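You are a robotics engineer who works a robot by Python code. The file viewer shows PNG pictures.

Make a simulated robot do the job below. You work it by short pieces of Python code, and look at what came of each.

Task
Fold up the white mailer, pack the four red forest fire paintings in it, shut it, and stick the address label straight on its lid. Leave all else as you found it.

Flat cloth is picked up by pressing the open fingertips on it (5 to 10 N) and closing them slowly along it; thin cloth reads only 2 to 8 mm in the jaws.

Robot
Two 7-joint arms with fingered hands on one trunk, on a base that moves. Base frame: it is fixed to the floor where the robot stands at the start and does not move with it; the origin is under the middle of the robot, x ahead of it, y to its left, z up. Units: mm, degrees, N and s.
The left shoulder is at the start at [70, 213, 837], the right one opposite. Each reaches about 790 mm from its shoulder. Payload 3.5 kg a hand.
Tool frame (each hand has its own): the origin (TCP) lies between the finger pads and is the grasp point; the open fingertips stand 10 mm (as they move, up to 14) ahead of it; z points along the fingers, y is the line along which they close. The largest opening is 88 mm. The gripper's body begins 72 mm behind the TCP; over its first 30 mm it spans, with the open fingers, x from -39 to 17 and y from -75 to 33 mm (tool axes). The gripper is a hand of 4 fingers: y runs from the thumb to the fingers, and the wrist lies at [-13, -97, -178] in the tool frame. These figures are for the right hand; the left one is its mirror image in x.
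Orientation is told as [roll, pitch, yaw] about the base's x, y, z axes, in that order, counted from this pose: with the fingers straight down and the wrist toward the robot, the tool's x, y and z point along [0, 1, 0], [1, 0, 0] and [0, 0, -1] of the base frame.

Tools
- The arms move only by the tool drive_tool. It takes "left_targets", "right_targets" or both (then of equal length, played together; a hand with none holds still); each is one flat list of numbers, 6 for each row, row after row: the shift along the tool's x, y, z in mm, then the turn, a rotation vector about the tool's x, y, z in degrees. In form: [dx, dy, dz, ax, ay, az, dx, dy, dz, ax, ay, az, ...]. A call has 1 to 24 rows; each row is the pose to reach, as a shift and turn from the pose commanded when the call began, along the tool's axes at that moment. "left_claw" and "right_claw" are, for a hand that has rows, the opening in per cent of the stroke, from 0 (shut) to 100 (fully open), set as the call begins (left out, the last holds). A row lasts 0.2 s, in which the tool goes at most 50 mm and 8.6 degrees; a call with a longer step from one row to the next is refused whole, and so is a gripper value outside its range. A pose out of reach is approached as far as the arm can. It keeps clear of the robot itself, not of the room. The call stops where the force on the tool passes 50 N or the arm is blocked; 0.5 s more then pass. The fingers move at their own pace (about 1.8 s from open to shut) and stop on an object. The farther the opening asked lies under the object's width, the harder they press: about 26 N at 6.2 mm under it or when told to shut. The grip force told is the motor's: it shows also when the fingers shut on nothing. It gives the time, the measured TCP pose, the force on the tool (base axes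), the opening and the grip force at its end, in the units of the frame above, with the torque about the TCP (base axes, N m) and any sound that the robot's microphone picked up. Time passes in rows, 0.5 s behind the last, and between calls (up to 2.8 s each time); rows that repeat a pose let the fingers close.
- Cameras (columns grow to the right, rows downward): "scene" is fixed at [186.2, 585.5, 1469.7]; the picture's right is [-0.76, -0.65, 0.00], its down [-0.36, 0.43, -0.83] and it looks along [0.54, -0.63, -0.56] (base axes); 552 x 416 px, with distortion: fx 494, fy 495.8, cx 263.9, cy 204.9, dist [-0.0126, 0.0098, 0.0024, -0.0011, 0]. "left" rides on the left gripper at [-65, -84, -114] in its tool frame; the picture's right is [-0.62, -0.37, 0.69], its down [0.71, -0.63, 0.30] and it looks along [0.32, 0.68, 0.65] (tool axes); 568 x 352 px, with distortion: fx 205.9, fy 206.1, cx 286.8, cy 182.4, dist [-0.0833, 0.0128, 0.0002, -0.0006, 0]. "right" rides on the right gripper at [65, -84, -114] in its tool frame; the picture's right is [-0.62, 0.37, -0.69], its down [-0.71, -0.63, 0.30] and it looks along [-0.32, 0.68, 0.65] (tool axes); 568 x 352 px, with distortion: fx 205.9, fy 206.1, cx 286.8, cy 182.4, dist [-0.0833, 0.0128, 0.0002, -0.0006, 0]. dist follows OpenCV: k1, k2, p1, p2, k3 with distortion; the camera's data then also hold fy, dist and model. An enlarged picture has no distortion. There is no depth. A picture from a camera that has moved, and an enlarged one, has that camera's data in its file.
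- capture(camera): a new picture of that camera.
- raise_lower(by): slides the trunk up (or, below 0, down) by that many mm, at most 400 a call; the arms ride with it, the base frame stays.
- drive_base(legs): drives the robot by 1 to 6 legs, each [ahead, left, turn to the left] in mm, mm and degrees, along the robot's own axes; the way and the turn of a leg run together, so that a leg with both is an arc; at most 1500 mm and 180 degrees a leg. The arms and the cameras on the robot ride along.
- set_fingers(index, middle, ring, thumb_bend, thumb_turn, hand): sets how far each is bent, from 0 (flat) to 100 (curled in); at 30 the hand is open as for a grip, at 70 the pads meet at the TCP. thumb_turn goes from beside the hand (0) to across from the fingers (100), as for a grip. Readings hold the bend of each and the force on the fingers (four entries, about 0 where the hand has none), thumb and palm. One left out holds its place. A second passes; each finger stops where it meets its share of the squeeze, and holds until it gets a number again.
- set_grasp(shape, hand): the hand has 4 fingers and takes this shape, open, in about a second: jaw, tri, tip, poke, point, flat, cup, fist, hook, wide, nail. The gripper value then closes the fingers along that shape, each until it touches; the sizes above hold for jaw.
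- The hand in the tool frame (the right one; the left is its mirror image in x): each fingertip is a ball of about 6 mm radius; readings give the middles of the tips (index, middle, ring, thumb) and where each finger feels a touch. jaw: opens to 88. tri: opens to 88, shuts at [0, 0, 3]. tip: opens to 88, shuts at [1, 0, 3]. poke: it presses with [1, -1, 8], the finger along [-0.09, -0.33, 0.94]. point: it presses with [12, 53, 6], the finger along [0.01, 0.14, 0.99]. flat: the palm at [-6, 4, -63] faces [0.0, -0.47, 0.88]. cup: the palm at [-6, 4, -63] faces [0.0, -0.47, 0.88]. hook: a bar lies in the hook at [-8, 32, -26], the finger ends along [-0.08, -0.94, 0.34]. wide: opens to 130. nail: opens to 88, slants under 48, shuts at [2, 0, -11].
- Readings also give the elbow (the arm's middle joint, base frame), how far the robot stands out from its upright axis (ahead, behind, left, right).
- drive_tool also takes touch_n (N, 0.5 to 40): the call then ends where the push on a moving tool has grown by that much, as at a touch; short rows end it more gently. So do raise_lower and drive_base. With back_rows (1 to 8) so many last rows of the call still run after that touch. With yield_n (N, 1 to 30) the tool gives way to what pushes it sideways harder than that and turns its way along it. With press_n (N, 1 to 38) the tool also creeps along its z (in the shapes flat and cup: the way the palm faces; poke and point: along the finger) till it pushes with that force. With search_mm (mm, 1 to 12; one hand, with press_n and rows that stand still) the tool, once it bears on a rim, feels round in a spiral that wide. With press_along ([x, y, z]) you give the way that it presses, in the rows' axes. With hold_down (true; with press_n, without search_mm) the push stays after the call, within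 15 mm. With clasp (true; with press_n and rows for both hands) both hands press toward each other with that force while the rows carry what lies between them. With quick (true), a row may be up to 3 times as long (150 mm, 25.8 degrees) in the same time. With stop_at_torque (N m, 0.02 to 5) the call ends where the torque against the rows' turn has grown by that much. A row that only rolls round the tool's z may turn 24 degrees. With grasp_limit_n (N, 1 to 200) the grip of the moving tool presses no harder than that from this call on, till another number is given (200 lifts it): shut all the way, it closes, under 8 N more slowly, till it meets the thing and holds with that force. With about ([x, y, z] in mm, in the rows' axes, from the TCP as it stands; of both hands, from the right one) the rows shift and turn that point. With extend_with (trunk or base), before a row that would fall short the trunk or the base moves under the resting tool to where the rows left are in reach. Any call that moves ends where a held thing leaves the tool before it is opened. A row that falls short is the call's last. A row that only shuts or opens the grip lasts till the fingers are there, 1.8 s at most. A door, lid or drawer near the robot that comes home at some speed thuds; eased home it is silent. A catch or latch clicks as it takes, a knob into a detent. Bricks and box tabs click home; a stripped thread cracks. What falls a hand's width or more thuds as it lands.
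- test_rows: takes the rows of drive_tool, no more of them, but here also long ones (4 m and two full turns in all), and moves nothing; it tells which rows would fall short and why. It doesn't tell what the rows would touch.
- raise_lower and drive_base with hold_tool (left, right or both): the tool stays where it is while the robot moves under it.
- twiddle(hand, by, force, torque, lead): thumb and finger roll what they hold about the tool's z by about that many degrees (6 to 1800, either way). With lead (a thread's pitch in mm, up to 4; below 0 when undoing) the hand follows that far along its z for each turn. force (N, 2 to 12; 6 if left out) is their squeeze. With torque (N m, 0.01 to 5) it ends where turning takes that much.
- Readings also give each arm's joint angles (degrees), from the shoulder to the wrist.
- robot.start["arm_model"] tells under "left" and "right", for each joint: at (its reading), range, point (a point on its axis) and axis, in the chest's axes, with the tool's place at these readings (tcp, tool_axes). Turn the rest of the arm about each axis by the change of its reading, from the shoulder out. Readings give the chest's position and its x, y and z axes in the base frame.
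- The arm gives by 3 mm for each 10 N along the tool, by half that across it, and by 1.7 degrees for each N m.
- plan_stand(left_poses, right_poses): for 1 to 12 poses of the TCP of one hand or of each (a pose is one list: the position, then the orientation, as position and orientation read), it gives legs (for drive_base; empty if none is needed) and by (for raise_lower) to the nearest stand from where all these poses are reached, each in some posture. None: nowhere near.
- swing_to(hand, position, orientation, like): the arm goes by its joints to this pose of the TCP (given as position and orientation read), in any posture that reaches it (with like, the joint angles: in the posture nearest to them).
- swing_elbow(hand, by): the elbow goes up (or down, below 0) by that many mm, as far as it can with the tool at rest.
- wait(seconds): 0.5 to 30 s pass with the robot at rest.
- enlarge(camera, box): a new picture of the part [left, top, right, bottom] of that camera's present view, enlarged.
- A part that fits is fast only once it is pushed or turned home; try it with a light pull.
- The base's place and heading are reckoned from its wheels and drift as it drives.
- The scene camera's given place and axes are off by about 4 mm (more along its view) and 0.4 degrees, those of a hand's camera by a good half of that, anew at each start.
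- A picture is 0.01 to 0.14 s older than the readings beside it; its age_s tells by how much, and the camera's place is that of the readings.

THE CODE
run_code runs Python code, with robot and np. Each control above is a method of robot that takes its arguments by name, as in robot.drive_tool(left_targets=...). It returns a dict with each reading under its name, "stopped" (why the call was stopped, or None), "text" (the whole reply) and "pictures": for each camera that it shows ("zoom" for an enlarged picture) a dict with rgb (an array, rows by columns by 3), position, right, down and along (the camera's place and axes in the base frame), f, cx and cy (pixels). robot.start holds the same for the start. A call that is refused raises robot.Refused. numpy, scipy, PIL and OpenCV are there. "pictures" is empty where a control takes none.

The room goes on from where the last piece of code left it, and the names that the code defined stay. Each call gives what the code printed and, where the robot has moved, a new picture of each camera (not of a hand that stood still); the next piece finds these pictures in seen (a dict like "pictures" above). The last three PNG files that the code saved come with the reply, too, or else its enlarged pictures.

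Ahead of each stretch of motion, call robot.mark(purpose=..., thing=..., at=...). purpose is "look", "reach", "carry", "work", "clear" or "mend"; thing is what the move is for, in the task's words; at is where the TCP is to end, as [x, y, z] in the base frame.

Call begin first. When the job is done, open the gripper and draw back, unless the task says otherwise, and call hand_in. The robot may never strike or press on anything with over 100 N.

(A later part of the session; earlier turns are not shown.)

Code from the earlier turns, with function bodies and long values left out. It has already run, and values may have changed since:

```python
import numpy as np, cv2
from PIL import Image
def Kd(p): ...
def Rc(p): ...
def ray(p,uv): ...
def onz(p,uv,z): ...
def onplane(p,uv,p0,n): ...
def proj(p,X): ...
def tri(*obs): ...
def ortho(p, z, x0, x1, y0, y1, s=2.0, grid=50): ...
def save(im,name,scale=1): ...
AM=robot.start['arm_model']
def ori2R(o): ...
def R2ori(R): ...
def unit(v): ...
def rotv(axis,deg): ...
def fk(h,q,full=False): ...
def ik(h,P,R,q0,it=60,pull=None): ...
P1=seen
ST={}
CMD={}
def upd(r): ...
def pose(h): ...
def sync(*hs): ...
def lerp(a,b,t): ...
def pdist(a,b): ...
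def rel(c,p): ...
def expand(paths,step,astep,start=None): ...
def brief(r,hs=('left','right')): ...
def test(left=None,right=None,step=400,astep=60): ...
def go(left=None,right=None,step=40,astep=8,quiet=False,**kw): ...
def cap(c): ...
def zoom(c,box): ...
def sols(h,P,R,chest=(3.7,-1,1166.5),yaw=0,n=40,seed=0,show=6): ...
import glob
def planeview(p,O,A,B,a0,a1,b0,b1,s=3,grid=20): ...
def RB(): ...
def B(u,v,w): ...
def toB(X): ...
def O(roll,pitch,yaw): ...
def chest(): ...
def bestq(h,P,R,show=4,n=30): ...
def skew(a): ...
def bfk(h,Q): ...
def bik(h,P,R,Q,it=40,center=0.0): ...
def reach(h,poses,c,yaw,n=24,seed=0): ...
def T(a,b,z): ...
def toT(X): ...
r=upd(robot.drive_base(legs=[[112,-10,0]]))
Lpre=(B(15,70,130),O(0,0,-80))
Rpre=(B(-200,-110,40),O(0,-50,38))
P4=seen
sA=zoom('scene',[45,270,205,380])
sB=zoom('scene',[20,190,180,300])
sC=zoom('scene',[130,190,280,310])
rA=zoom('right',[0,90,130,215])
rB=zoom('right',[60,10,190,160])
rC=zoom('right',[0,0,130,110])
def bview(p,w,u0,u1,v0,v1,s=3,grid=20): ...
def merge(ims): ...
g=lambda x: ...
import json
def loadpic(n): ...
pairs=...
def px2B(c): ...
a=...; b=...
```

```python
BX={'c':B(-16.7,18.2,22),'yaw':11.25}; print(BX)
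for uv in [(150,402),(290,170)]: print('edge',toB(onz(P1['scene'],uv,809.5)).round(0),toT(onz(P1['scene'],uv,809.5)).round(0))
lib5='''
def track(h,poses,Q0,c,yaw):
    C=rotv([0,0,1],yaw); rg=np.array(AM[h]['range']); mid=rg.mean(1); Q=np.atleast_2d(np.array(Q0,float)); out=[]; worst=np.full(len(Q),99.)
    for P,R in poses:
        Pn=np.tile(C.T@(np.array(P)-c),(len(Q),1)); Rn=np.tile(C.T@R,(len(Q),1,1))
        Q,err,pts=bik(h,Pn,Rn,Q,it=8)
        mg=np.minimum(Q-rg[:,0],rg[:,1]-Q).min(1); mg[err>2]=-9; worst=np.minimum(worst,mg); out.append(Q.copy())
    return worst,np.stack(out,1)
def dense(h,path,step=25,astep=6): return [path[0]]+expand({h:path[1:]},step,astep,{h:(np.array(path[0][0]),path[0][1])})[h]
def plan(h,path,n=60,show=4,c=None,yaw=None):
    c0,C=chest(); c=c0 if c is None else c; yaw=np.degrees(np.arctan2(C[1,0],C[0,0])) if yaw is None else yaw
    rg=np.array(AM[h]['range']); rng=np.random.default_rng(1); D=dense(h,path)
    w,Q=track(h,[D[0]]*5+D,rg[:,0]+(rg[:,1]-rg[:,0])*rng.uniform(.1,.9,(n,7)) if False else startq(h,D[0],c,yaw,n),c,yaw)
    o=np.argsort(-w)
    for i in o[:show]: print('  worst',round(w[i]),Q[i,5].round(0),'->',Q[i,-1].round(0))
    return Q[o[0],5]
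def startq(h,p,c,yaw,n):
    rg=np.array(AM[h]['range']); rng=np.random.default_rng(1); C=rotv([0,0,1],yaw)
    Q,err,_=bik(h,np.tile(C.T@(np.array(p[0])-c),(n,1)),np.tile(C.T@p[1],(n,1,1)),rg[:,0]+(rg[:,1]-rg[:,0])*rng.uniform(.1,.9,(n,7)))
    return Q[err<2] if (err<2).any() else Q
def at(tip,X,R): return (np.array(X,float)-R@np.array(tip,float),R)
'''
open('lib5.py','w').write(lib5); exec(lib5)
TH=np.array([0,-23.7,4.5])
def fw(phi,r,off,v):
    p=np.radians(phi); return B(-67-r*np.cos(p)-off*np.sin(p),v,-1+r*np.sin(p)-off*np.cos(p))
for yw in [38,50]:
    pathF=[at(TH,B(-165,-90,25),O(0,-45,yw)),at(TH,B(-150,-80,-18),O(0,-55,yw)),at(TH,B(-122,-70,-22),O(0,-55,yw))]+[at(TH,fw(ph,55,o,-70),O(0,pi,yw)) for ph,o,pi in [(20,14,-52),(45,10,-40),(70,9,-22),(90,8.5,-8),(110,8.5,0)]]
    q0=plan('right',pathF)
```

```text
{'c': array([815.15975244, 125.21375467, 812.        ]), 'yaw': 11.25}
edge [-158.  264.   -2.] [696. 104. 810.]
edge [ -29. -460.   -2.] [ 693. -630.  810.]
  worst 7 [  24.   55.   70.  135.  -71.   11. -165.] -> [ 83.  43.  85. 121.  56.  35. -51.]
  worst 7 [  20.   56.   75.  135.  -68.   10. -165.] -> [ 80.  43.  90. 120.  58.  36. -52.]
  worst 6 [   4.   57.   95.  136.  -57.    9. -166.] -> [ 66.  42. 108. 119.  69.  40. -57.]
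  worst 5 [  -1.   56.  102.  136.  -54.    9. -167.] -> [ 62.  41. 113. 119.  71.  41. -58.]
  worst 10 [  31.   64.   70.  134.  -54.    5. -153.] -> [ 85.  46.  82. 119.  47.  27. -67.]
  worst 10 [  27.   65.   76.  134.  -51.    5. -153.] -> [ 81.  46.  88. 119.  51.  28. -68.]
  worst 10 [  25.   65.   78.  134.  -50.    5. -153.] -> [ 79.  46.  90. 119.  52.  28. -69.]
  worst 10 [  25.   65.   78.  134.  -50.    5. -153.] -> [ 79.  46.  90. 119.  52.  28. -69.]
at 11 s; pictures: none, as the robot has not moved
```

```python
c0=chest()[0]
def mkF(yw,p0):
    return [at(TH,B(-155,-85,25),O(0,p0+8,yw)),at(TH,B(-148,-78,-20),O(0,p0,yw)),at(TH,B(-122,-70,-24),O(0,p0,yw))]+[at(TH,fw(ph,55,o,-70),O(0,pi,yw)) for ph,o,pi in [(20,16,p0+3),(45,10,-38),(70,9,-22),(90,8.5,-8),(110,8.5,0)]]
for dz in [0,50,100]:
    c=c0+[0,0,dz]; print('dz',dz,'L',reach('left',[(B(15,55,10),O(0,0,-90)),(B(15,55,10),O(0,0,-75))],c,21.8)[0])
    for yw in [35,45]:
        for p0 in [-50,-57]: print(yw,p0,end=''); plan('right',mkF(yw,p0),c=c,show=1)
```

```text
dz 0 L [35.39869241 41.95750536]
35 -50  worst 4 [  25.   52.   71.  136.  -73.   18. -168.] -> [ 81.  42.  88. 121.  60.  38. -47.]
35 -57  worst 5 [  22.   51.   71.  132.  -75.    8. -166.] -> [ 81.  42.  88. 121.  60.  38. -47.]
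45 -50  worst 9 [  31.   61.   71.  135.  -57.   14. -156.] -> [ 85.  45.  83. 120.  50.  30. -61.]
45 -57  worst 9 [  33.   58.   63.  131.  -66.    5. -155.] -> [ 91.  44.  75. 120.  46.  29. -59.]
dz 50 L [31.62551262 38.72539676]
35 -50  worst 11 [  19.   50.   76.  124.  -69.   14. -160.] -> [ 63.  43.  99. 116.  54.  45. -63.]
35 -57  worst 10 [  -3.   49.  102.  121.  -56.   -0. -162.] -> [ 45.  39. 124. 114.  65.  50. -72.]
45 -50  worst 16 [  29.   56.   69.  124.  -59.    9. -151.] -> [ 75.  45.  83. 115.  42.  34. -71.]
45 -57  worst 16 [   5.   56.   97.  120.  -49.   -4. -154.] -> [ 55.  44. 109. 114.  54.  39. -79.]
dz 100 L [26.08902762 34.72622835]
35 -50  worst 15 [   1.   46.   99.  113.  -55.    5. -157.] -> [ 37.  39. 122. 109.  47.  51. -90.]
35 -57  worst 17 [  -1.   44.   98.  108.  -59.   -5. -155.] -> [ 37.  39. 122. 109.  47.  51. -90.]
45 -50  worst 23 [  15.   52.   85.  112.  -52.    2. -149.] -> [ 54.  44.  99. 109.  38.  38. -89.]
45 -57  worst 23 [   7.   50.   92.  107.  -53.   -8. -149.] -> [ 50.  43. 105. 108.  41.  39. -91.]
at 11 s; pictures: none, as the robot has not moved
```

```python
robot.mark(purpose="reach",thing="white mailer",at=list(B(-150,-80,120)))
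r=upd(robot.raise_lower(by=90)); sync()
Rpre=at(TH,B(-150,-90,120),O(0,-35,45))
q0=plan('right',[Rpre]+mkF(45,-55),show=3)
c,C=chest()
Qs=np.linspace(ST['right_joint angles'],q0,9); p,Rm,pts,_=bfk('right',Qs)
print(toB(p@C.T+c).round(0)); print(toB(pts[:,5]@C.T+c).round(0))
```

```text
worst 5 [  36.   63.   73.  139.  -50.   25. -152.] -> [ 66.  44.  86. 110.  35.  36. -81.]
  worst 5 [  30.   64.   80.  139.  -46.   25. -152.] -> [ 61.  44.  92. 110.  38.  37. -83.]
  worst 5 [  19.   64.   93.  139.  -41.   25. -152.] -> [ 53.  43. 104. 109.  43.  39. -88.]
[[  16. -431.  503.]
 [  41. -341.  342.]
 [   6. -247.  213.]
 [ -58. -158.  135.]
 [-117.  -86.  104.]
 [-152.  -39.  105.]
 [-160.  -24.  117.]
 [-152.  -39.  128.]
 [-139.  -78.  136.]]
[[ -77. -461.  681.]
 [  -8. -424.  521.]
 [ -10. -373.  371.]
 [ -58. -317.  260.]
 [-124. -266.  197.]
 [-183. -226.  176.]
 [-224. -205.  182.]
 [-246. -202.  202.]
 [-258. -215.  227.]]
at 13 s; pictures: scene, right, left
```

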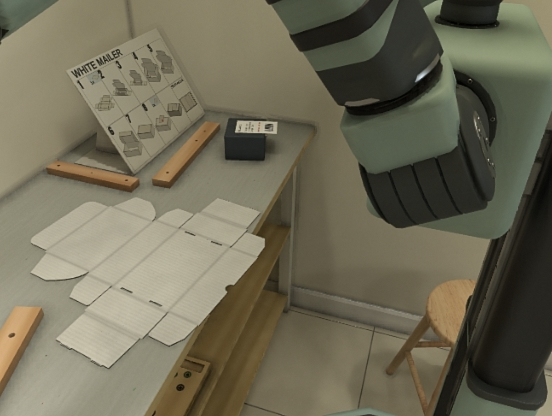

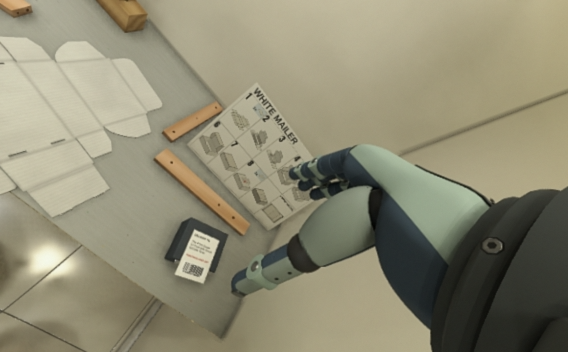

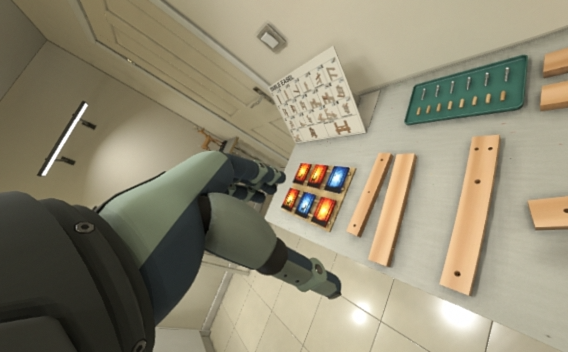

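```python
P5=seen
zp5=zoom('left',[270,150,365,240]); zl5=zoom('right',[160,210,240,290]); zl5s=zoom('scene',[210,100,300,170])
Rpre=at(TH,B(-150,-90,75),O(0,-38,45))
q0=plan('right',[Rpre]+mkF(45,-55),show=2)
robot.mark(purpose="reach",thing="white mailer",at=list(Rpre[0]))
r=upd(robot.swing_to(hand='right',position=list(Rpre[0]),orientation=list(R2ori(Rpre[1])),like=[28,60,78,128,-50,16,-150])); sync(); brief(r)
Lpre=(B(15,55,45),O(0,0,-85))
test(left=[(B(-20,200,200),O(0,0,-20)),Lpre],step=60,astep=12)
```

```text
worst 16 [  21.   60.   85.  128.  -48.   15. -151.] -> [ 57.  44.  98. 110.  40.  38. -86.]
  worst 15 [  17.   60.   90.  129.  -45.   14. -152.] -> [ 54.  44. 102. 109.  42.  39. -87.]
t 18.2 stopped: None
  left [496.9, 691.9, 1219.4] [-0.2, -9.8, 77.1] F [-0.2, 0.2, -0.2] T [0.02, -0.02, 0.02] w 87.6 ff [0.0, 0.0, 0.0, 0.0, 0.0, 0.1] q [150.6, 5.2, -61.9, 102.1, -19.0, -8.1, 17.9]
  right [693.2, 21.0, 904.1] [0.5, -38.2, 56.1] F [0.1, -0.1, -0.5] T [-0.02, -0.04, -0.01] w 87.7 ff [0.1, 0.1, 0.1, 0.0, 0.0, 0.0] q [31.1, 59.0, 71.7, 128.4, -53.9, 15.4, -150.2]
every row is in reach
left fingertips at the last pose, as now bent (base frame): [[826.0, 133.0, 856.0], [840.0, 136.0, 855.0], [854.0, 140.0, 858.0], [804.0, 229.0, 857.0]]
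at 18 s; pictures: scene, right, 055_zoom.png, 056_zoom.png, 057_zoom.png
```

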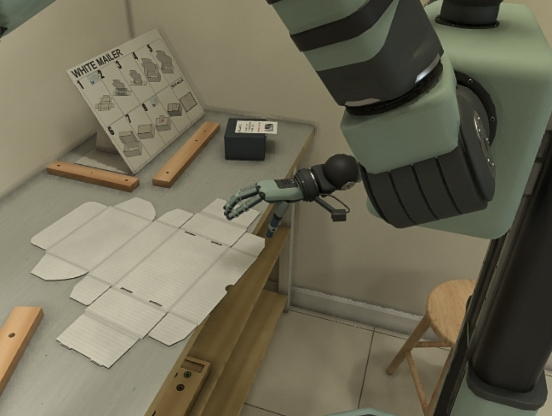

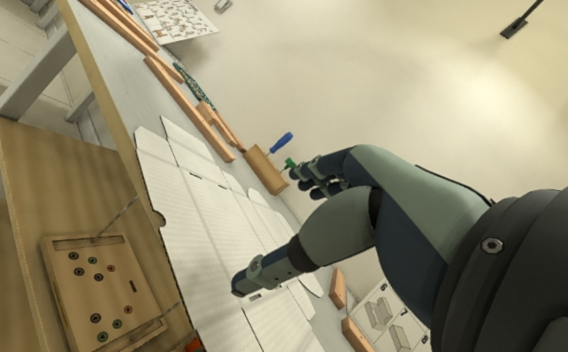

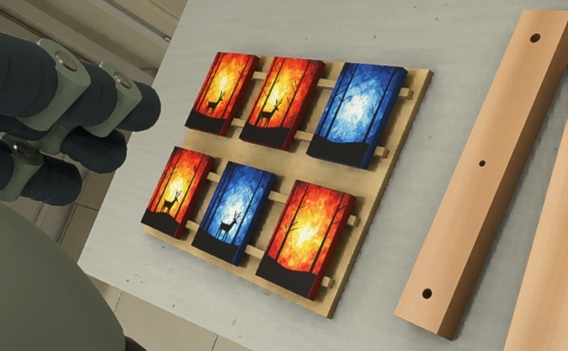

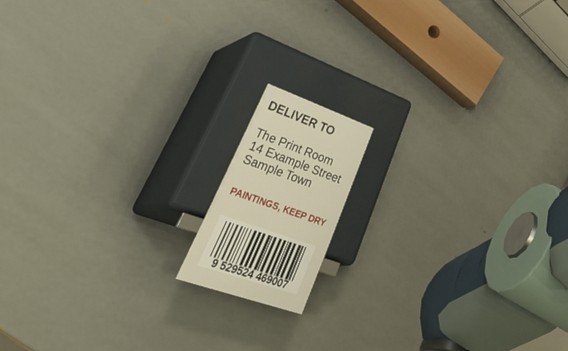

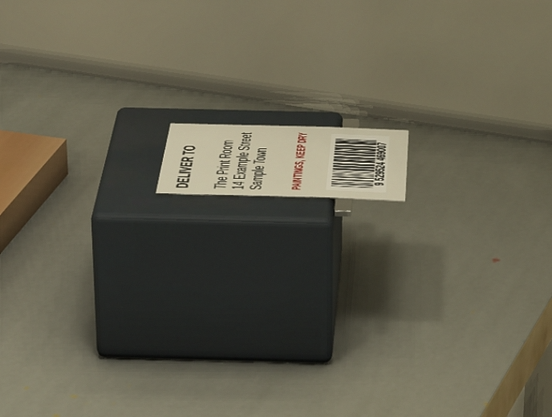

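```python
lib6='''
ANG=dict(F=0,Bk=0,Lid=0,Tuck=0,WL=0,WR=0,EFL=0,EFR=0,EBL=0,EBR=0,SL=0,SR=0,PL=0,PR=0,IL=0,IR=0)
def panels(A):
    out={}
    def hinge(par,p,axis,ang):
        R,t=par; Ri=rotv(axis,ang); p=np.array(p,float); return R@Ri,R@(p-Ri@p)+t
    def add(n,Tm,pts): out[n]=np.array([[p[0],p[1],0] for p in pts],float)@Tm[0].T+Tm[1]; out['_'+n]=Tm
    I=(np.eye(3),np.zeros(3)); h=HW
    add('floor',I,[(-67,-107.5),(67,-107.5),(67,107.5),(-67,107.5)])
    F=hinge(I,(-67,0,h),(0,1,0),A['F']); add('F',F,[(-67,-104.5),(-135,-104.5),(-135,-10),(-127,-7),(-124.5,0),(-127,7),(-135,10),(-135,104.5),(-67,104.5)])
    K=hinge(I,(67,0,h),(0,-1,0),A['Bk']); add('Bk',K,[(67,-104.5),(135.5,-104.5),(135.5,104.5),(67,104.5)])
    Ld=hinge(K,(135.5,0,h),(0,-1,0),A['Lid']); add('Lid',Ld,[(135.5,-96.8),(265,-96.8),(265,96.8),(135.5,96.8)])
    Tk=hinge(Ld,(265,0,h),(0,-1,0),A['Tuck']); add('Tuck',Tk,[(265,-92.5),(310,-92.5),(323,-87),(329,-72),(329,72),(323,87),(310,92.5),(265,92.5)])
    for s,n in ((1,'L'),(-1,'R')):
        m=lambda pts:[(a,s*b) for a,b in pts]
        add('slot1'+n,I,m([(21.5,98.8),(48.5,98.8),(48.5,103.2),(21.5,103.2)])); add('slot2'+n,I,m([(-21.5,98.8),(-48.5,98.8),(-48.5,103.2),(-21.5,103.2)]))
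        W=hinge(Ld,(0,s*95.5,h),(s,0,0),A['W'+n]); add('W'+n,W,m([(137.5,96.8),(141,109),(151,124),(169,141),(192,156),(238,156),(257,96.8)]))
        E=hinge(F,(0,s*103.6,h),(s,0,0),A['EF'+n]); add('EF'+n,E,m([(-69.5,104),(-69.5,162),(-73,166),(-118,166),(-131,141),(-133,104)]))
        E=hinge(K,(0,s*103.6,h),(s,0,0),A['EB'+n]); add('EB'+n,E,m([(69.5,104),(69.5,162),(73,166),(118,166),(131,141),(133,104)]))
        Sd=hinge(I,(0,s*107.5,h),(s,0,0),A['S'+n]); add('S'+n,Sd,m([(-67,107.5),(-67.5,176.3),(67.5,176.3),(67,107.5)]))
        Sp=hinge(Sd,(0,s*176.3,h),(s,0,0),A['P'+n])
        In=hinge(Sp,(0,s*182,h),(s,0,0),A['I'+n]); add('I'+n,In,m([(-63,182),(-60.5,249),(-48,249),(-46,252.5),(-24,252.5),(-22,249),(22,249),(24,252.5),(46,252.5),(48,249),(60.5,249),(63,182)]))
    return out
HW=-1.3
def overlay(p,name=None,scale=2,A=None,extra=None,crop=None):
    im=cv2.resize(np.ascontiguousarray(p['rgb']),None,fx=scale,fy=scale,interpolation=cv2.INTER_CUBIC)
    for k,pts in panels(A or ANG).items():
        if k[0]=='_': continue
        pts=np.vstack([pts,pts[:1]]); pts=np.vstack([np.linspace(a,b,6) for a,b in zip(pts[:-1],pts[1:])])
        uv=proj(p,pts@RB().T+BX['c']); uv=(uv+.5)*scale-.5
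        for a,b in zip(uv[:-1],uv[1:]):
            if max(np.abs(a).max(),np.abs(b).max())<3000: cv2.line(im,tuple((a*8).astype(int)),tuple((b*8).astype(int)),(255,0,0),1,cv2.LINE_AA,3)
    for X in (extra if extra is not None else []):
        uv=(proj(p,X)[0]+.5)*scale-.5; cv2.drawMarker(im,tuple(uv.astype(int)),(0,255,0),cv2.MARKER_CROSS,10,1)
    if crop: im=im[int(crop[1]*scale):int(crop[3]*scale),int(crop[0]*scale):int(crop[2]*scale)]
    if name: save(im,name)
    return im
def tips(h):
    P,R=pose(h); return np.array(ST[h+'_fingertips'])@R.T+P
'''
open('lib6.py','w').write(lib6); exec(lib6)
P6=seen
F=mkF(45,-55)
robot.mark(purpose="reach",thing="white mailer",at=list(Lpre[0]))
Lm=(B(-20,200,200),O(0,0,-20))
r=go(left=[Lm,Lpre],right=[None,at(TH,B(-152,-78,-20),O(0,-55,45))],step=48,astep=8.4,right_claw=40)
print(toB(tips('right')).round(1)); print(ST['right_fingertips'],ST['right_bend'])
overlay(r['pictures']['left'],'a.png'); overlay(P6['right'],'b.png')
```

```text
t 23.2 stopped: None
  left [819.2, 181.6, 857.9] [-0.1, 0.2, -73.7] F [-0.7, -0.4, 0.3] T [0.0, 0.0, -0.03] w 87.6 ff [0.0, 0.1, 0.1, 0.0, 0.1, 0.0] q [90.0, -10.6, -9.6, 49.6, -52.3, -24.0, -55.1]
  right [688.1, 25.2, 815.4] [-0.4, -54.6, 56.6] F [0.8, -0.2, -0.1] T [0.0, 0.01, 0.03] w 34.7 ff [0.0, 0.0, 0.0, 0.0, 0.0, 0.0] q [16.9, 40.7, 74.6, 89.3, -70.2, -12.2, -137.1]
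  > left joints allow a turn about the tool's z of: [10.0, -80.0]
  > right joints allow a turn about the tool's z of: [160.0, -80.0]
[[-136.3  -58.    21.6]
 [-126.   -68.7   20. ]
 [-117.8  -79.7   23.2]
 [-152.2  -80.8  -18.1]]
[[5.2, 24.3, 2.8], [-9.6, 22.8, 3.5], [-23.2, 24.2, 0.1], [0.5, -23.9, 3.4]] [54.0, 54.0, 53.0, 54.0, 100.0]
Traceback (most recent call last):
  File "code33", line 49, in <module>
    overlay(r['pictures']['left'],'a.png'); overlay(P6['right'],'b.png')
            ~~~~~~~~~~~~~^^^^^^^^
KeyError: 'left'
at 23 s; pictures: scene, right, left
```

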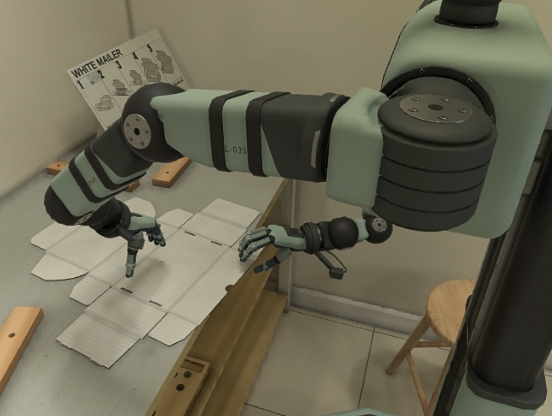

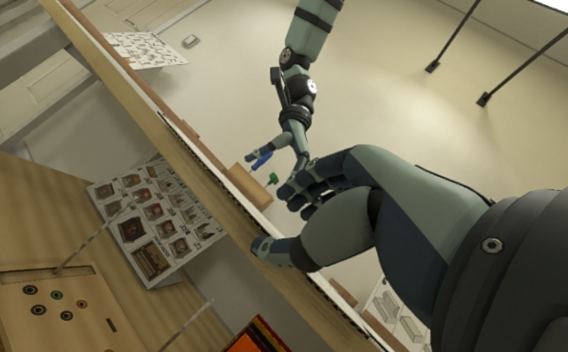

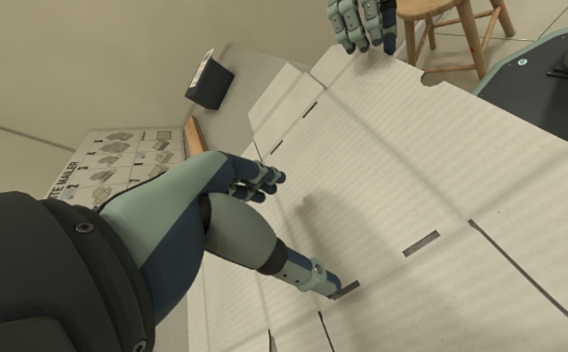

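```python
P7=seen
overlay(P7['left'],'a.png'); overlay(P6['right'],'b.png'); overlay(P7['right'],'c.png')
```

```text
at 23 s; pictures: a.png, b.png, c.png
```

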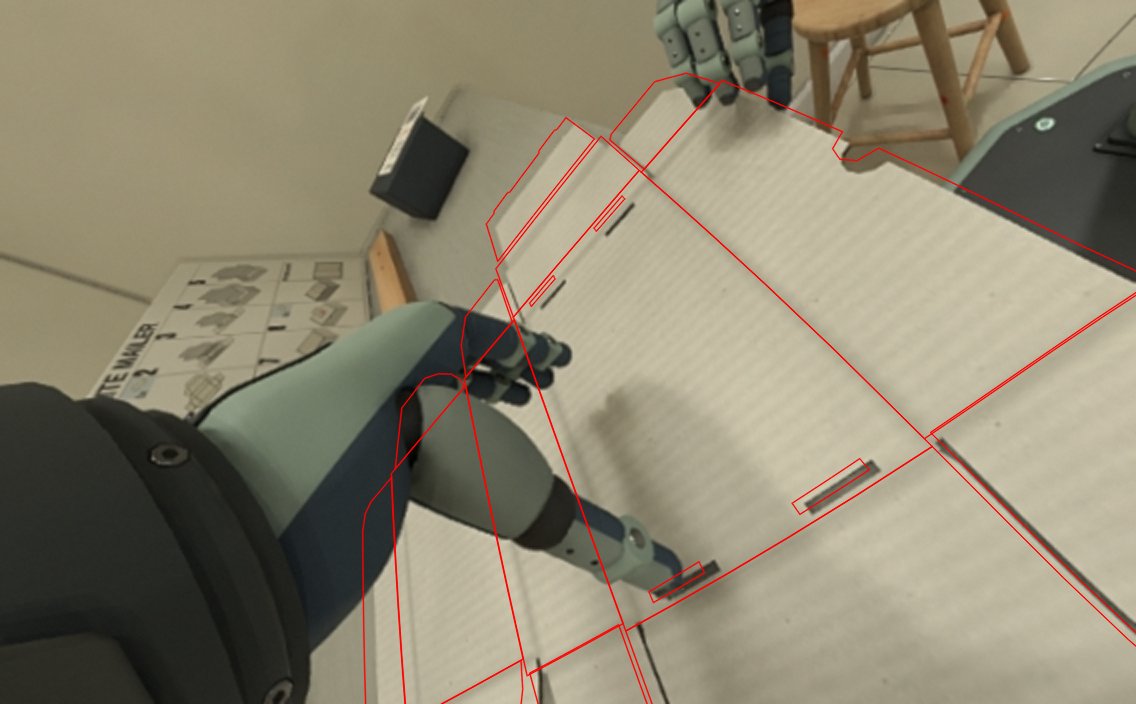

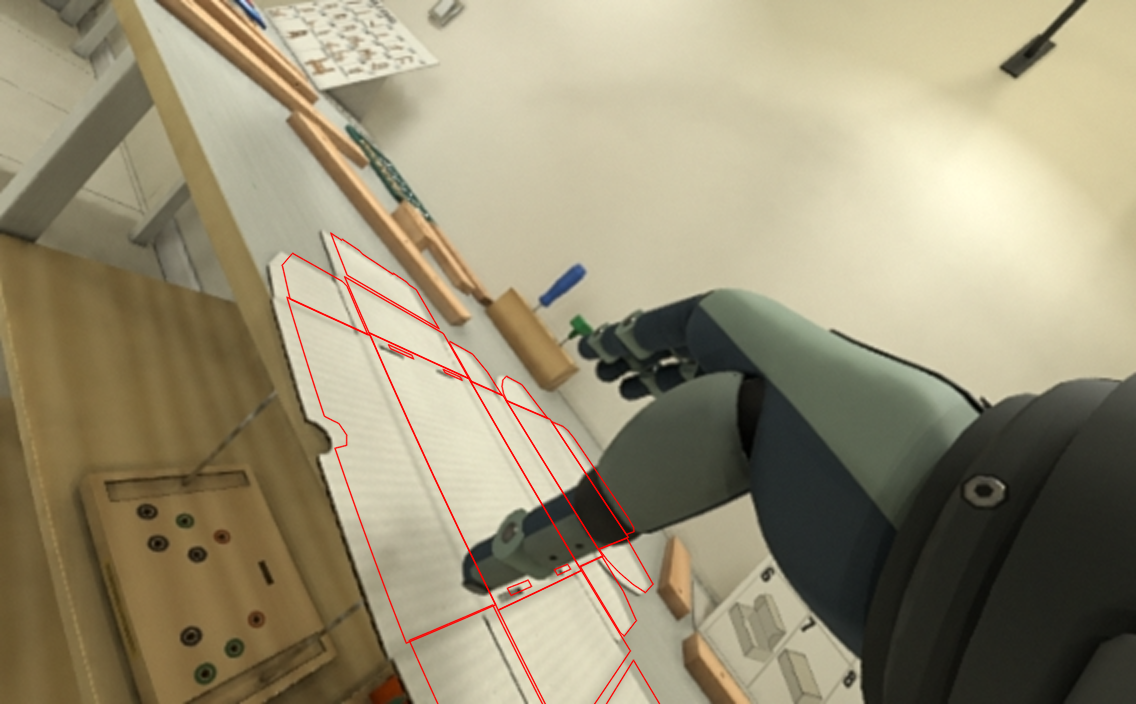

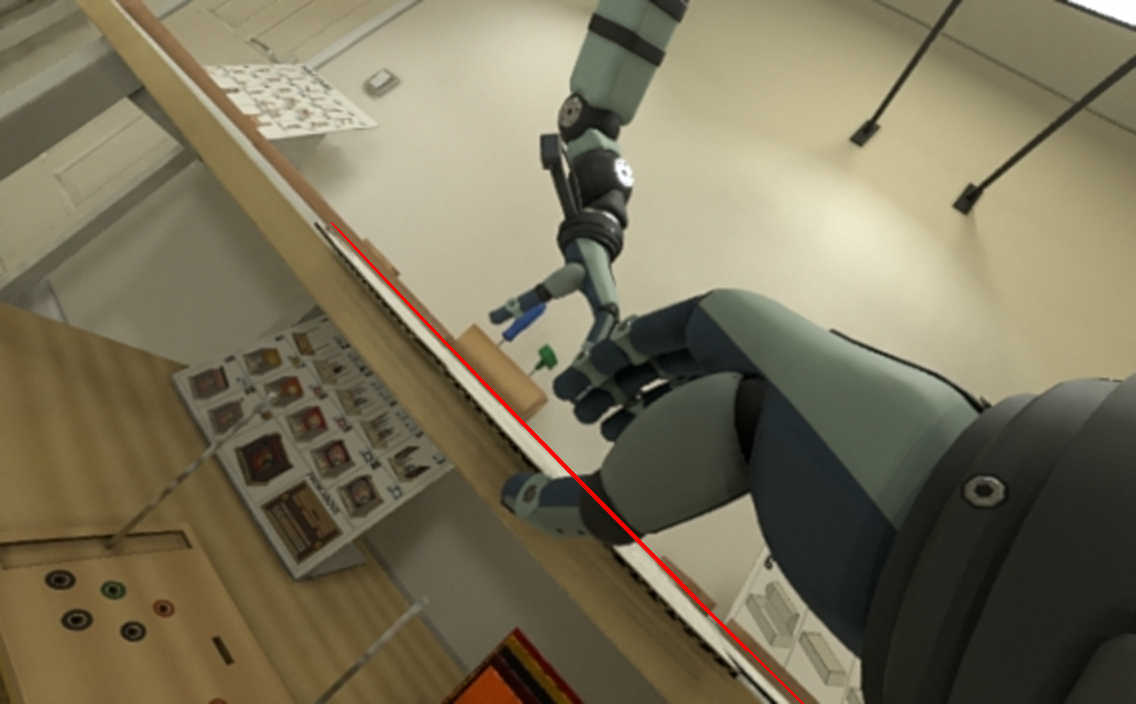

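```python
from scipy.optimize import least_squares
def fitbox(obs,free=('x','y','z','yaw'),A=None,apply=True,sc=False):
    A=dict(A or ANG); base={'x':BX['c'][0],'y':BX['c'][1],'z':BX['c'][2],'yaw':BX['yaw'],'s':1.0,**A}
    def res(x):
        d=dict(base); d.update(dict(zip(free,x))); Pn=panels({k:d[k] for k in A}); Rz=rotv([0,0,1],d['yaw']); out=[]
        for p,pan,uvw,px in obs:
            Rm,t=Pn['_'+pan]; X=Rz@((Rm@np.array(list(uvw)+[0]*(3-len(uvw)),float)+t)*d['s'])+[d['x'],d['y'],d['z']]
            o,v=ray(p,px); e=(X-o)-v*((X-o)@v); out+=list(e)
        return np.array(out)
    s=least_squares(res,[base[k] for k in free]); d=dict(base); d.update(dict(zip(free,s.x)))
    print({k:round(d[k],3 if k=='s' else 1) for k in free},'res',np.linalg.norm(s.fun.reshape(-1,3),axis=1).round(1))
    if apply:
        BX['c']=np.array([d['x'],d['y'],d['z']]); BX['yaw']=d['yaw']; ANG.update({k:d[k] for k in A})
    return d
h2=lambda x,y:((x+.5)/2-.5,(y+.5)/2-.5)
L7=P7['left']; R6=P6['right']
obs=[(L7,'floor',(-21.5,101),h2(809,509)),(L7,'floor',(-48.5,101),h2(876,465)),(L7,'floor',(21.5,101),h2(717,566)),(L7,'floor',(-35,-101),h2(620,219)),(L7,'floor',(35,-101),h2(553,294)),(L7,'F',(-135,10),h2(889,162)),
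(R6,'floor',(-35,101),h2(391,351)),(R6,'floor',(35,101),h2(446,374)),(R6,'floor',(-35,-101),h2(509,593)),(R6,'F',(-135,-10),h2(318,456)),(R6,'F',(-135,10),h2(306,420))]
fitbox(obs,('x','y','z','yaw','s'),apply=False); fitbox(obs)
save(bview(L7,0,-150,150,-270,190,2.2,20),'a.png'); overlay(P7['right'],'b.png'); overlay(zoom('left',[300,0,568,200]),'c.png')
```

```text
{'x': np.float64(812.3), 'y': np.float64(126.8), 'z': np.float64(804.9), 'yaw': np.float64(11.4), 's': np.float64(1.002)} res [1.1 1.3 1.  1.1 1.  2.5 2.6 2.9 1.4 1.6 1.5]
{'x': np.float64(812.2), 'y': np.float64(126.8), 'z': np.float64(805.0), 'yaw': np.float64(11.4)} res [1.  1.2 0.8 1.  0.8 2.4 2.7 2.9 1.6 1.7 1.6]
at 23 s; pictures: a.png, b.png, c.png
```

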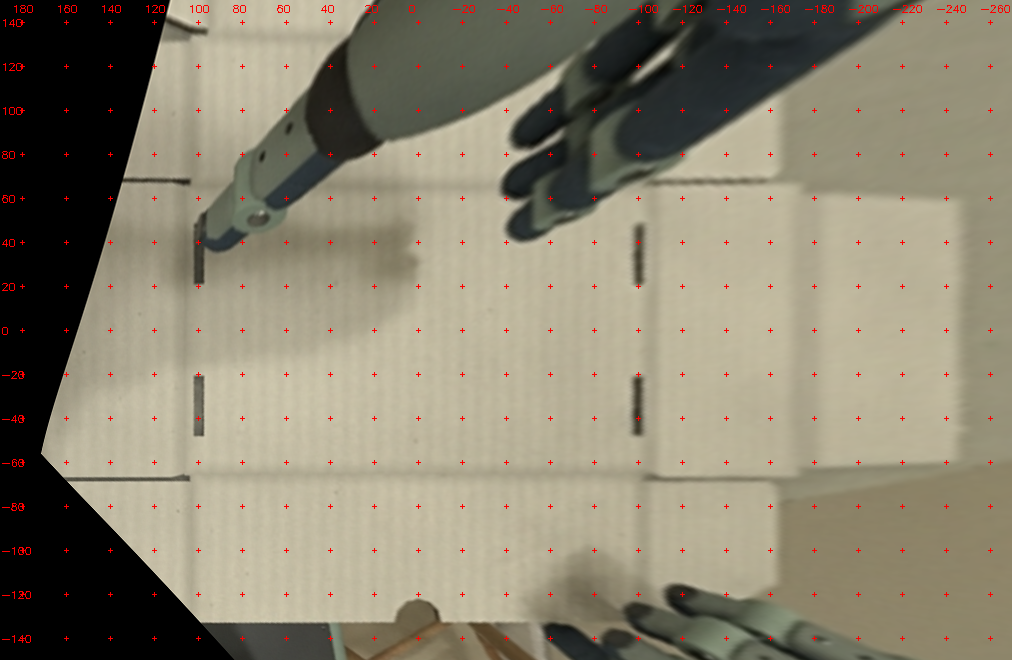

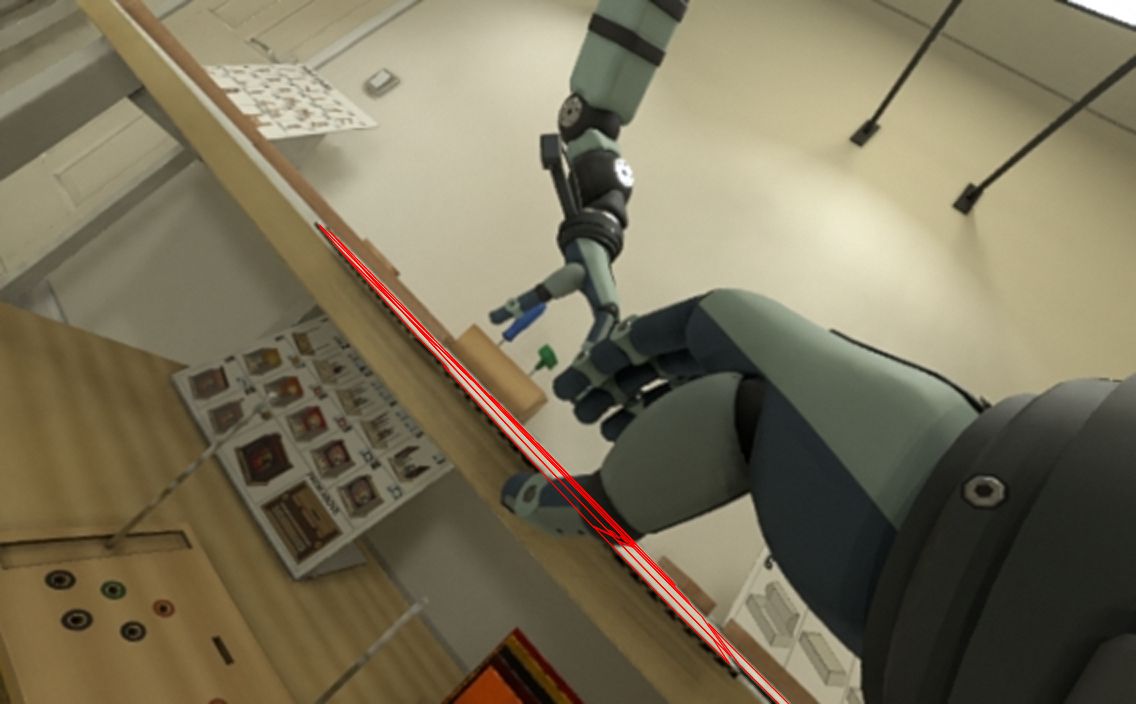

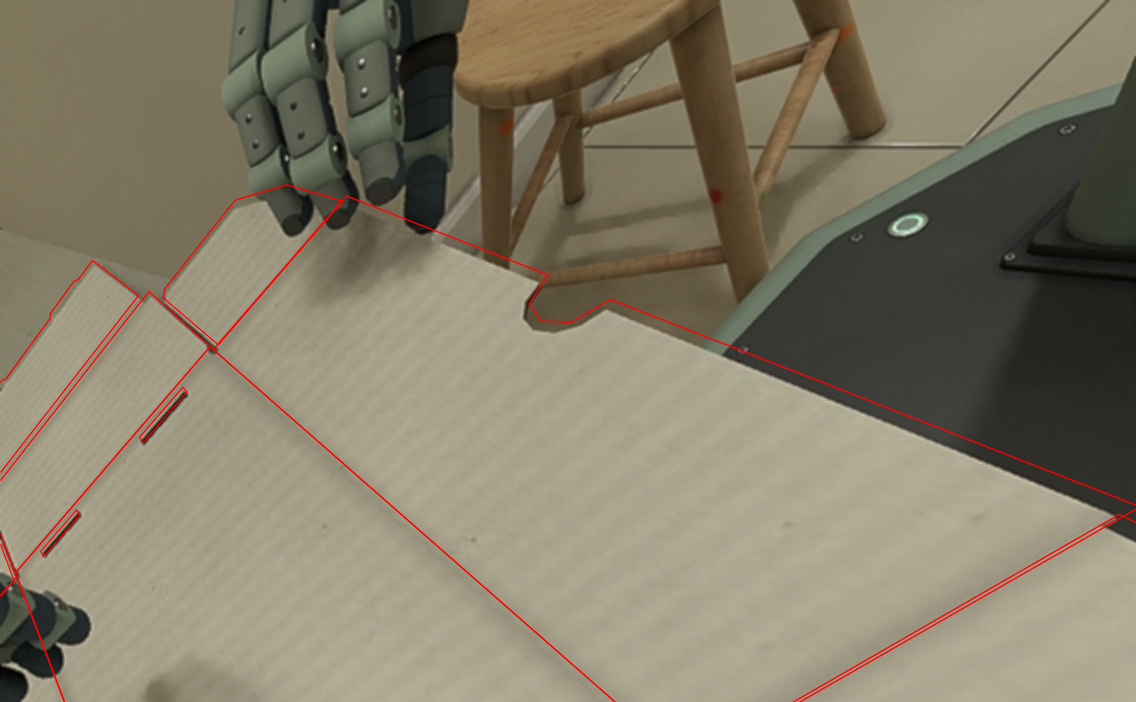

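```python
robot.mark(purpose="work",thing="white mailer",at=list(B(15,44,8)))
r=go(left=[(B(15,44,13),O(-1,0,-85))],step=20,quiet=True)
r=upd(robot.drive_tool(left_targets=[0]*12,press_n=10,hold_down=True)); sync('left'); brief(r,('left',))
print(toB(tips('left')).round(1))
```

```text
t 25.1 stopped: None
  left [817.3, 171.5, 813.3] [-1.2, -0.3, -73.8] F [-0.5, -0.1, 2.0] T [-0.12, -0.11, 0.01] w 87.7 ff [0.0, 2.7, 0.0, 0.0, 0.1, 0.1] q [78.1, -8.3, -5.0, 34.5, -49.0, -30.5, -55.2]
  > left_mean force: [0.15, 0.3, 1.09]
  > left_touch: [-, [11.3, 51.9, 8.1], -, -]
  > right_mean force: [-0.07, -0.5, -0.02]
  > left joints allow a turn about the tool's z of: [10.0, -130.0]
[[13.3 -7.   6.8]
 [27.1 -6.4  5.2]
 [42.  -4.7  7.8]
 [ 9.3 92.3  7.1]]
at 25 s; pictures: scene, left
```

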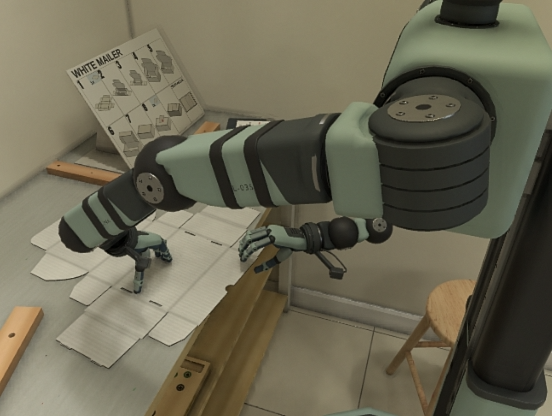

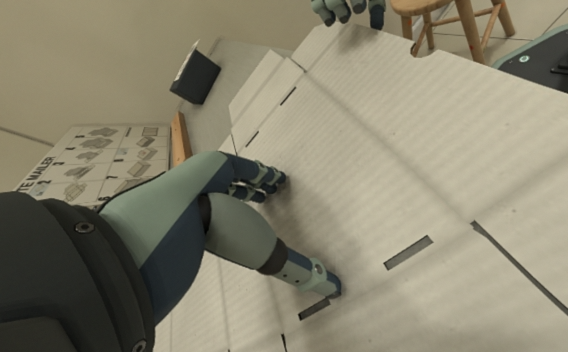

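```python
BX['c'][2]=804.2
r=go(left=[(CMD['left'][0]+[0,0,-1.0],O(-1,-1.6,-85))]*5,press_n=12,hold_down=True)
print(toB(tips('left')).round(1))
F=[at(TH,B(-146,-76,-22),O(0,-55,45)),at(TH,B(-122,-72,-23),O(0,-55,45))]+[at(TH,fw(ph,55,o,-72),O(0,pi,45)) for ph,o,pi in [(20,15,-52),(45,10,-38),(70,9,-22),(90,8.5,-8),(110,8.5,0)]]
t=test(right=F)
```

```text
t 26.6 stopped: None
  left [818.3, 172.0, 810.9] [-0.1, -2.2, -73.5] F [-2.7, 1.5, 12.9] T [-0.27, -0.18, -0.12] w 82.2 ff [0.1, 9.7, 0.0, 0.1, 3.1, 0.1] q [76.8, -7.3, -4.1, 33.3, -49.7, -29.9, -56.1]
  > left_mean force: [-2.12, 0.98, 11.65]
  > left_touch: [-, [7.9, 52.2, 9.4], -, [-0.2, -52.0, 6.0]]
  > right_mean force: [-0.22, 0.03, -0.03]
  > left joints allow a turn about the tool's z of: [0.0, -130.0]
[[14.6 -6.8  6.7]
 [28.5 -6.1  5.4]
 [43.3 -4.2  8.3]
 [10.2 93.8  3.8]]
every row is in reach
right fingertips at the last pose, as now bent (base frame): [[795.0, 87.0, 860.0], [806.0, 78.0, 860.0], [818.0, 71.0, 864.0], [773.0, 44.0, 861.0]]
at 27 s; pictures: scene, left
```

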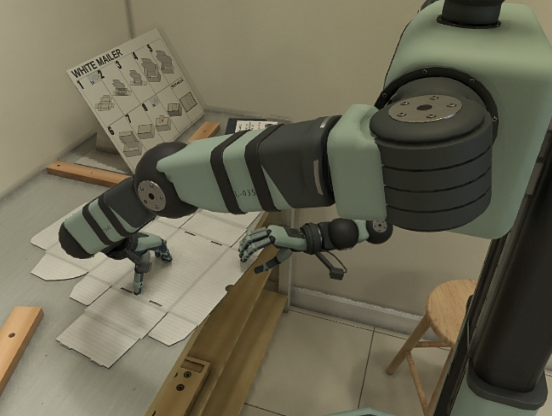

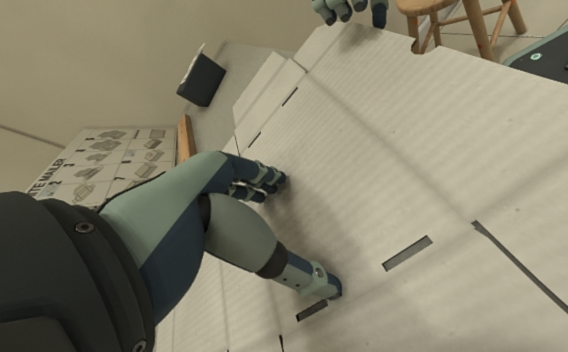

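```python
robot.mark(purpose="work",thing="white mailer",at=list(F[-1][0]))
r=go(right=F[:4],step=12,astep=6); print(toB(tips('right')).round(1))
ANG['F']=45; overlay(cap('left'),'a.png')
```

```text
off right 3.1 0.6
t 29.1 stopped: None
  right [722.9, 44.5, 853.0] [-0.4, -37.6, 56.4] F [-2.6, -3.5, -3.2] T [0.05, 0.01, -0.02] w 36.4 ff [0.0, 0.1, 0.0, 0.1, 4.5, 0.0] q [31.8, 50.8, 74.5, 112.9, -50.3, 14.4, -142.0]
  > left_touch: [-, [7.7, 53.8, 8.7], -, [-1.7, -51.0, 6.0]]
  > right_touch: [-, -, -, [-2.0, -24.8, -10.0]]
  > right joints allow a turn about the tool's z of: [100.0, -150.0]
[[ -92.6  -44.6   61.4]
 [ -82.7  -55.6   60. ]
 [ -73.8  -66.    63.6]
 [-116.5  -76.4   32.2]]
at 29 s; pictures: scene, right, left, a.png
```

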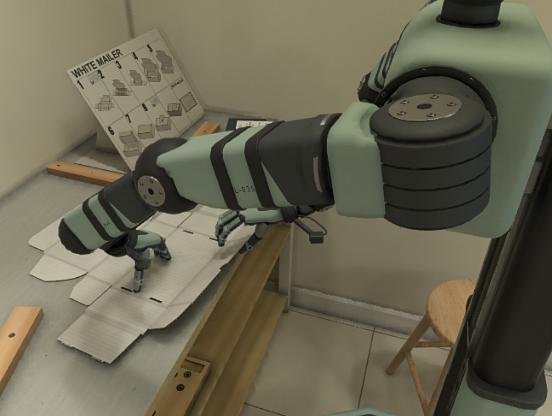

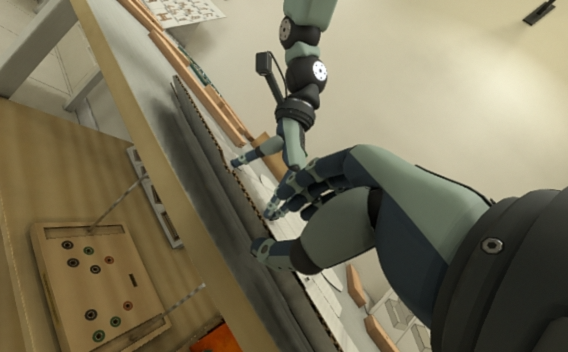

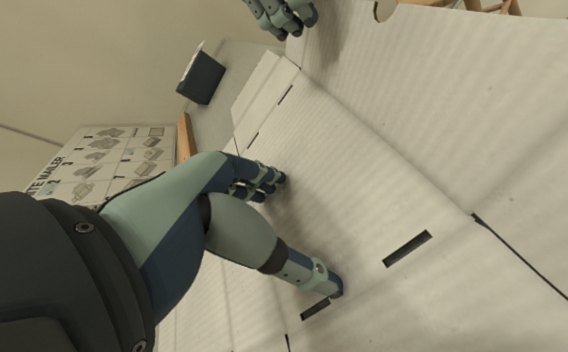

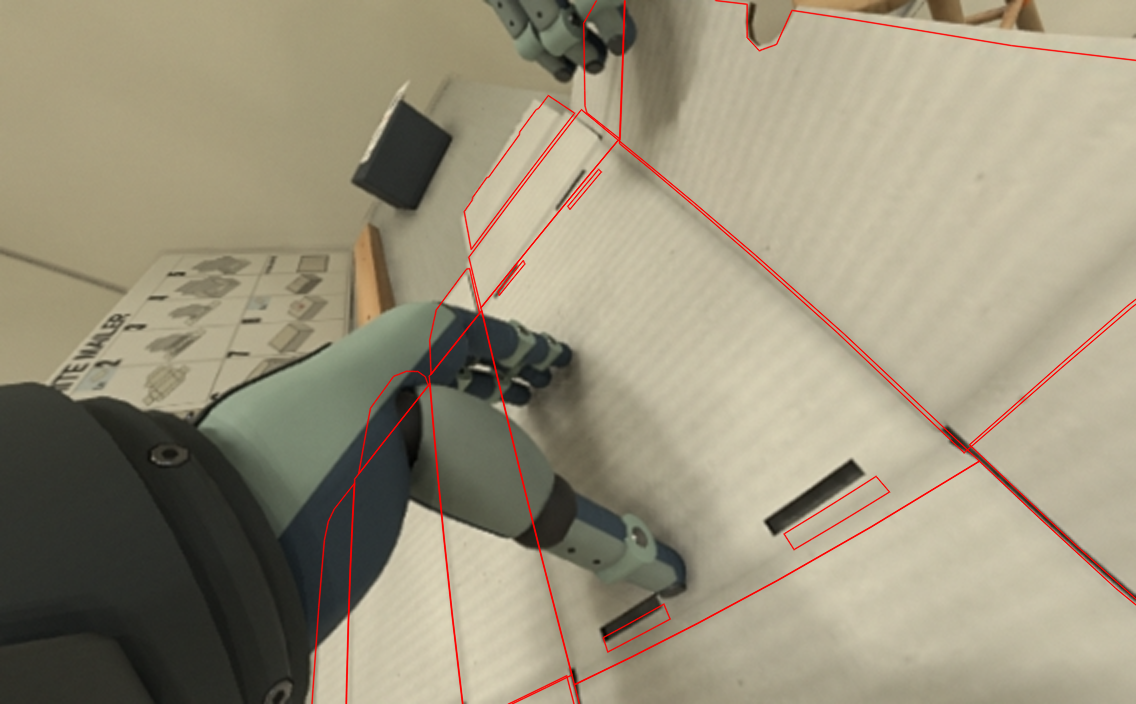

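```python
r=go(right=F[4:6],step=12,astep=6); print(toB(tips('right')).round(1)); brief(r,('left',))
ANG['F']=90; overlay(cap('left'),'a.png')
```

```text
t 30.7 stopped: None
  right [765.1, 59.1, 866.2] [-0.5, -7.9, 56.6] F [-3.9, -0.6, -2.2] T [0.04, -0.03, -0.01] w 34.7 ff [0.0, 0.1, 0.0, 0.0, 4.0, 0.0] q [57.9, 49.8, 83.9, 117.5, 14.6, 42.0, -97.3]
  > left_touch: [-, [5.8, 52.7, 9.3], -, [-0.3, -50.8, 6.1]]
  > right_touch: [-, -, -, [-2.0, -21.1, 1.7]]
  > right joints allow a turn about the tool's z of: [90.0, -160.0]
[[-46.  -36.1  62.5]
 [-36.5 -47.5  61.8]
 [-26.2 -56.4  65.4]
 [-77.1 -73.6  55.4]]
t 30.7 stopped: None
  left [819.8, 171.5, 812.0] [-0.4, -1.7, -73.3] F [1.1, -0.4, 11.2] T [-0.1, -0.04, 0.2] w 83.1 ff [0.0, 6.4, 0.0, 0.1, 5.2, 0.0] q [76.9, -7.5, -4.0, 33.1, -49.3, -30.2, -55.7]
  > left_touch: [-, [5.8, 52.7, 9.3], -, [-0.3, -50.8, 6.1]]
  > right_touch: [-, -, -, [-2.0, -21.1, 1.7]]
  > right joints allow a turn about the tool's z of: [90.0, -160.0]
at 31 s; pictures: scene, right, left, a.png
```

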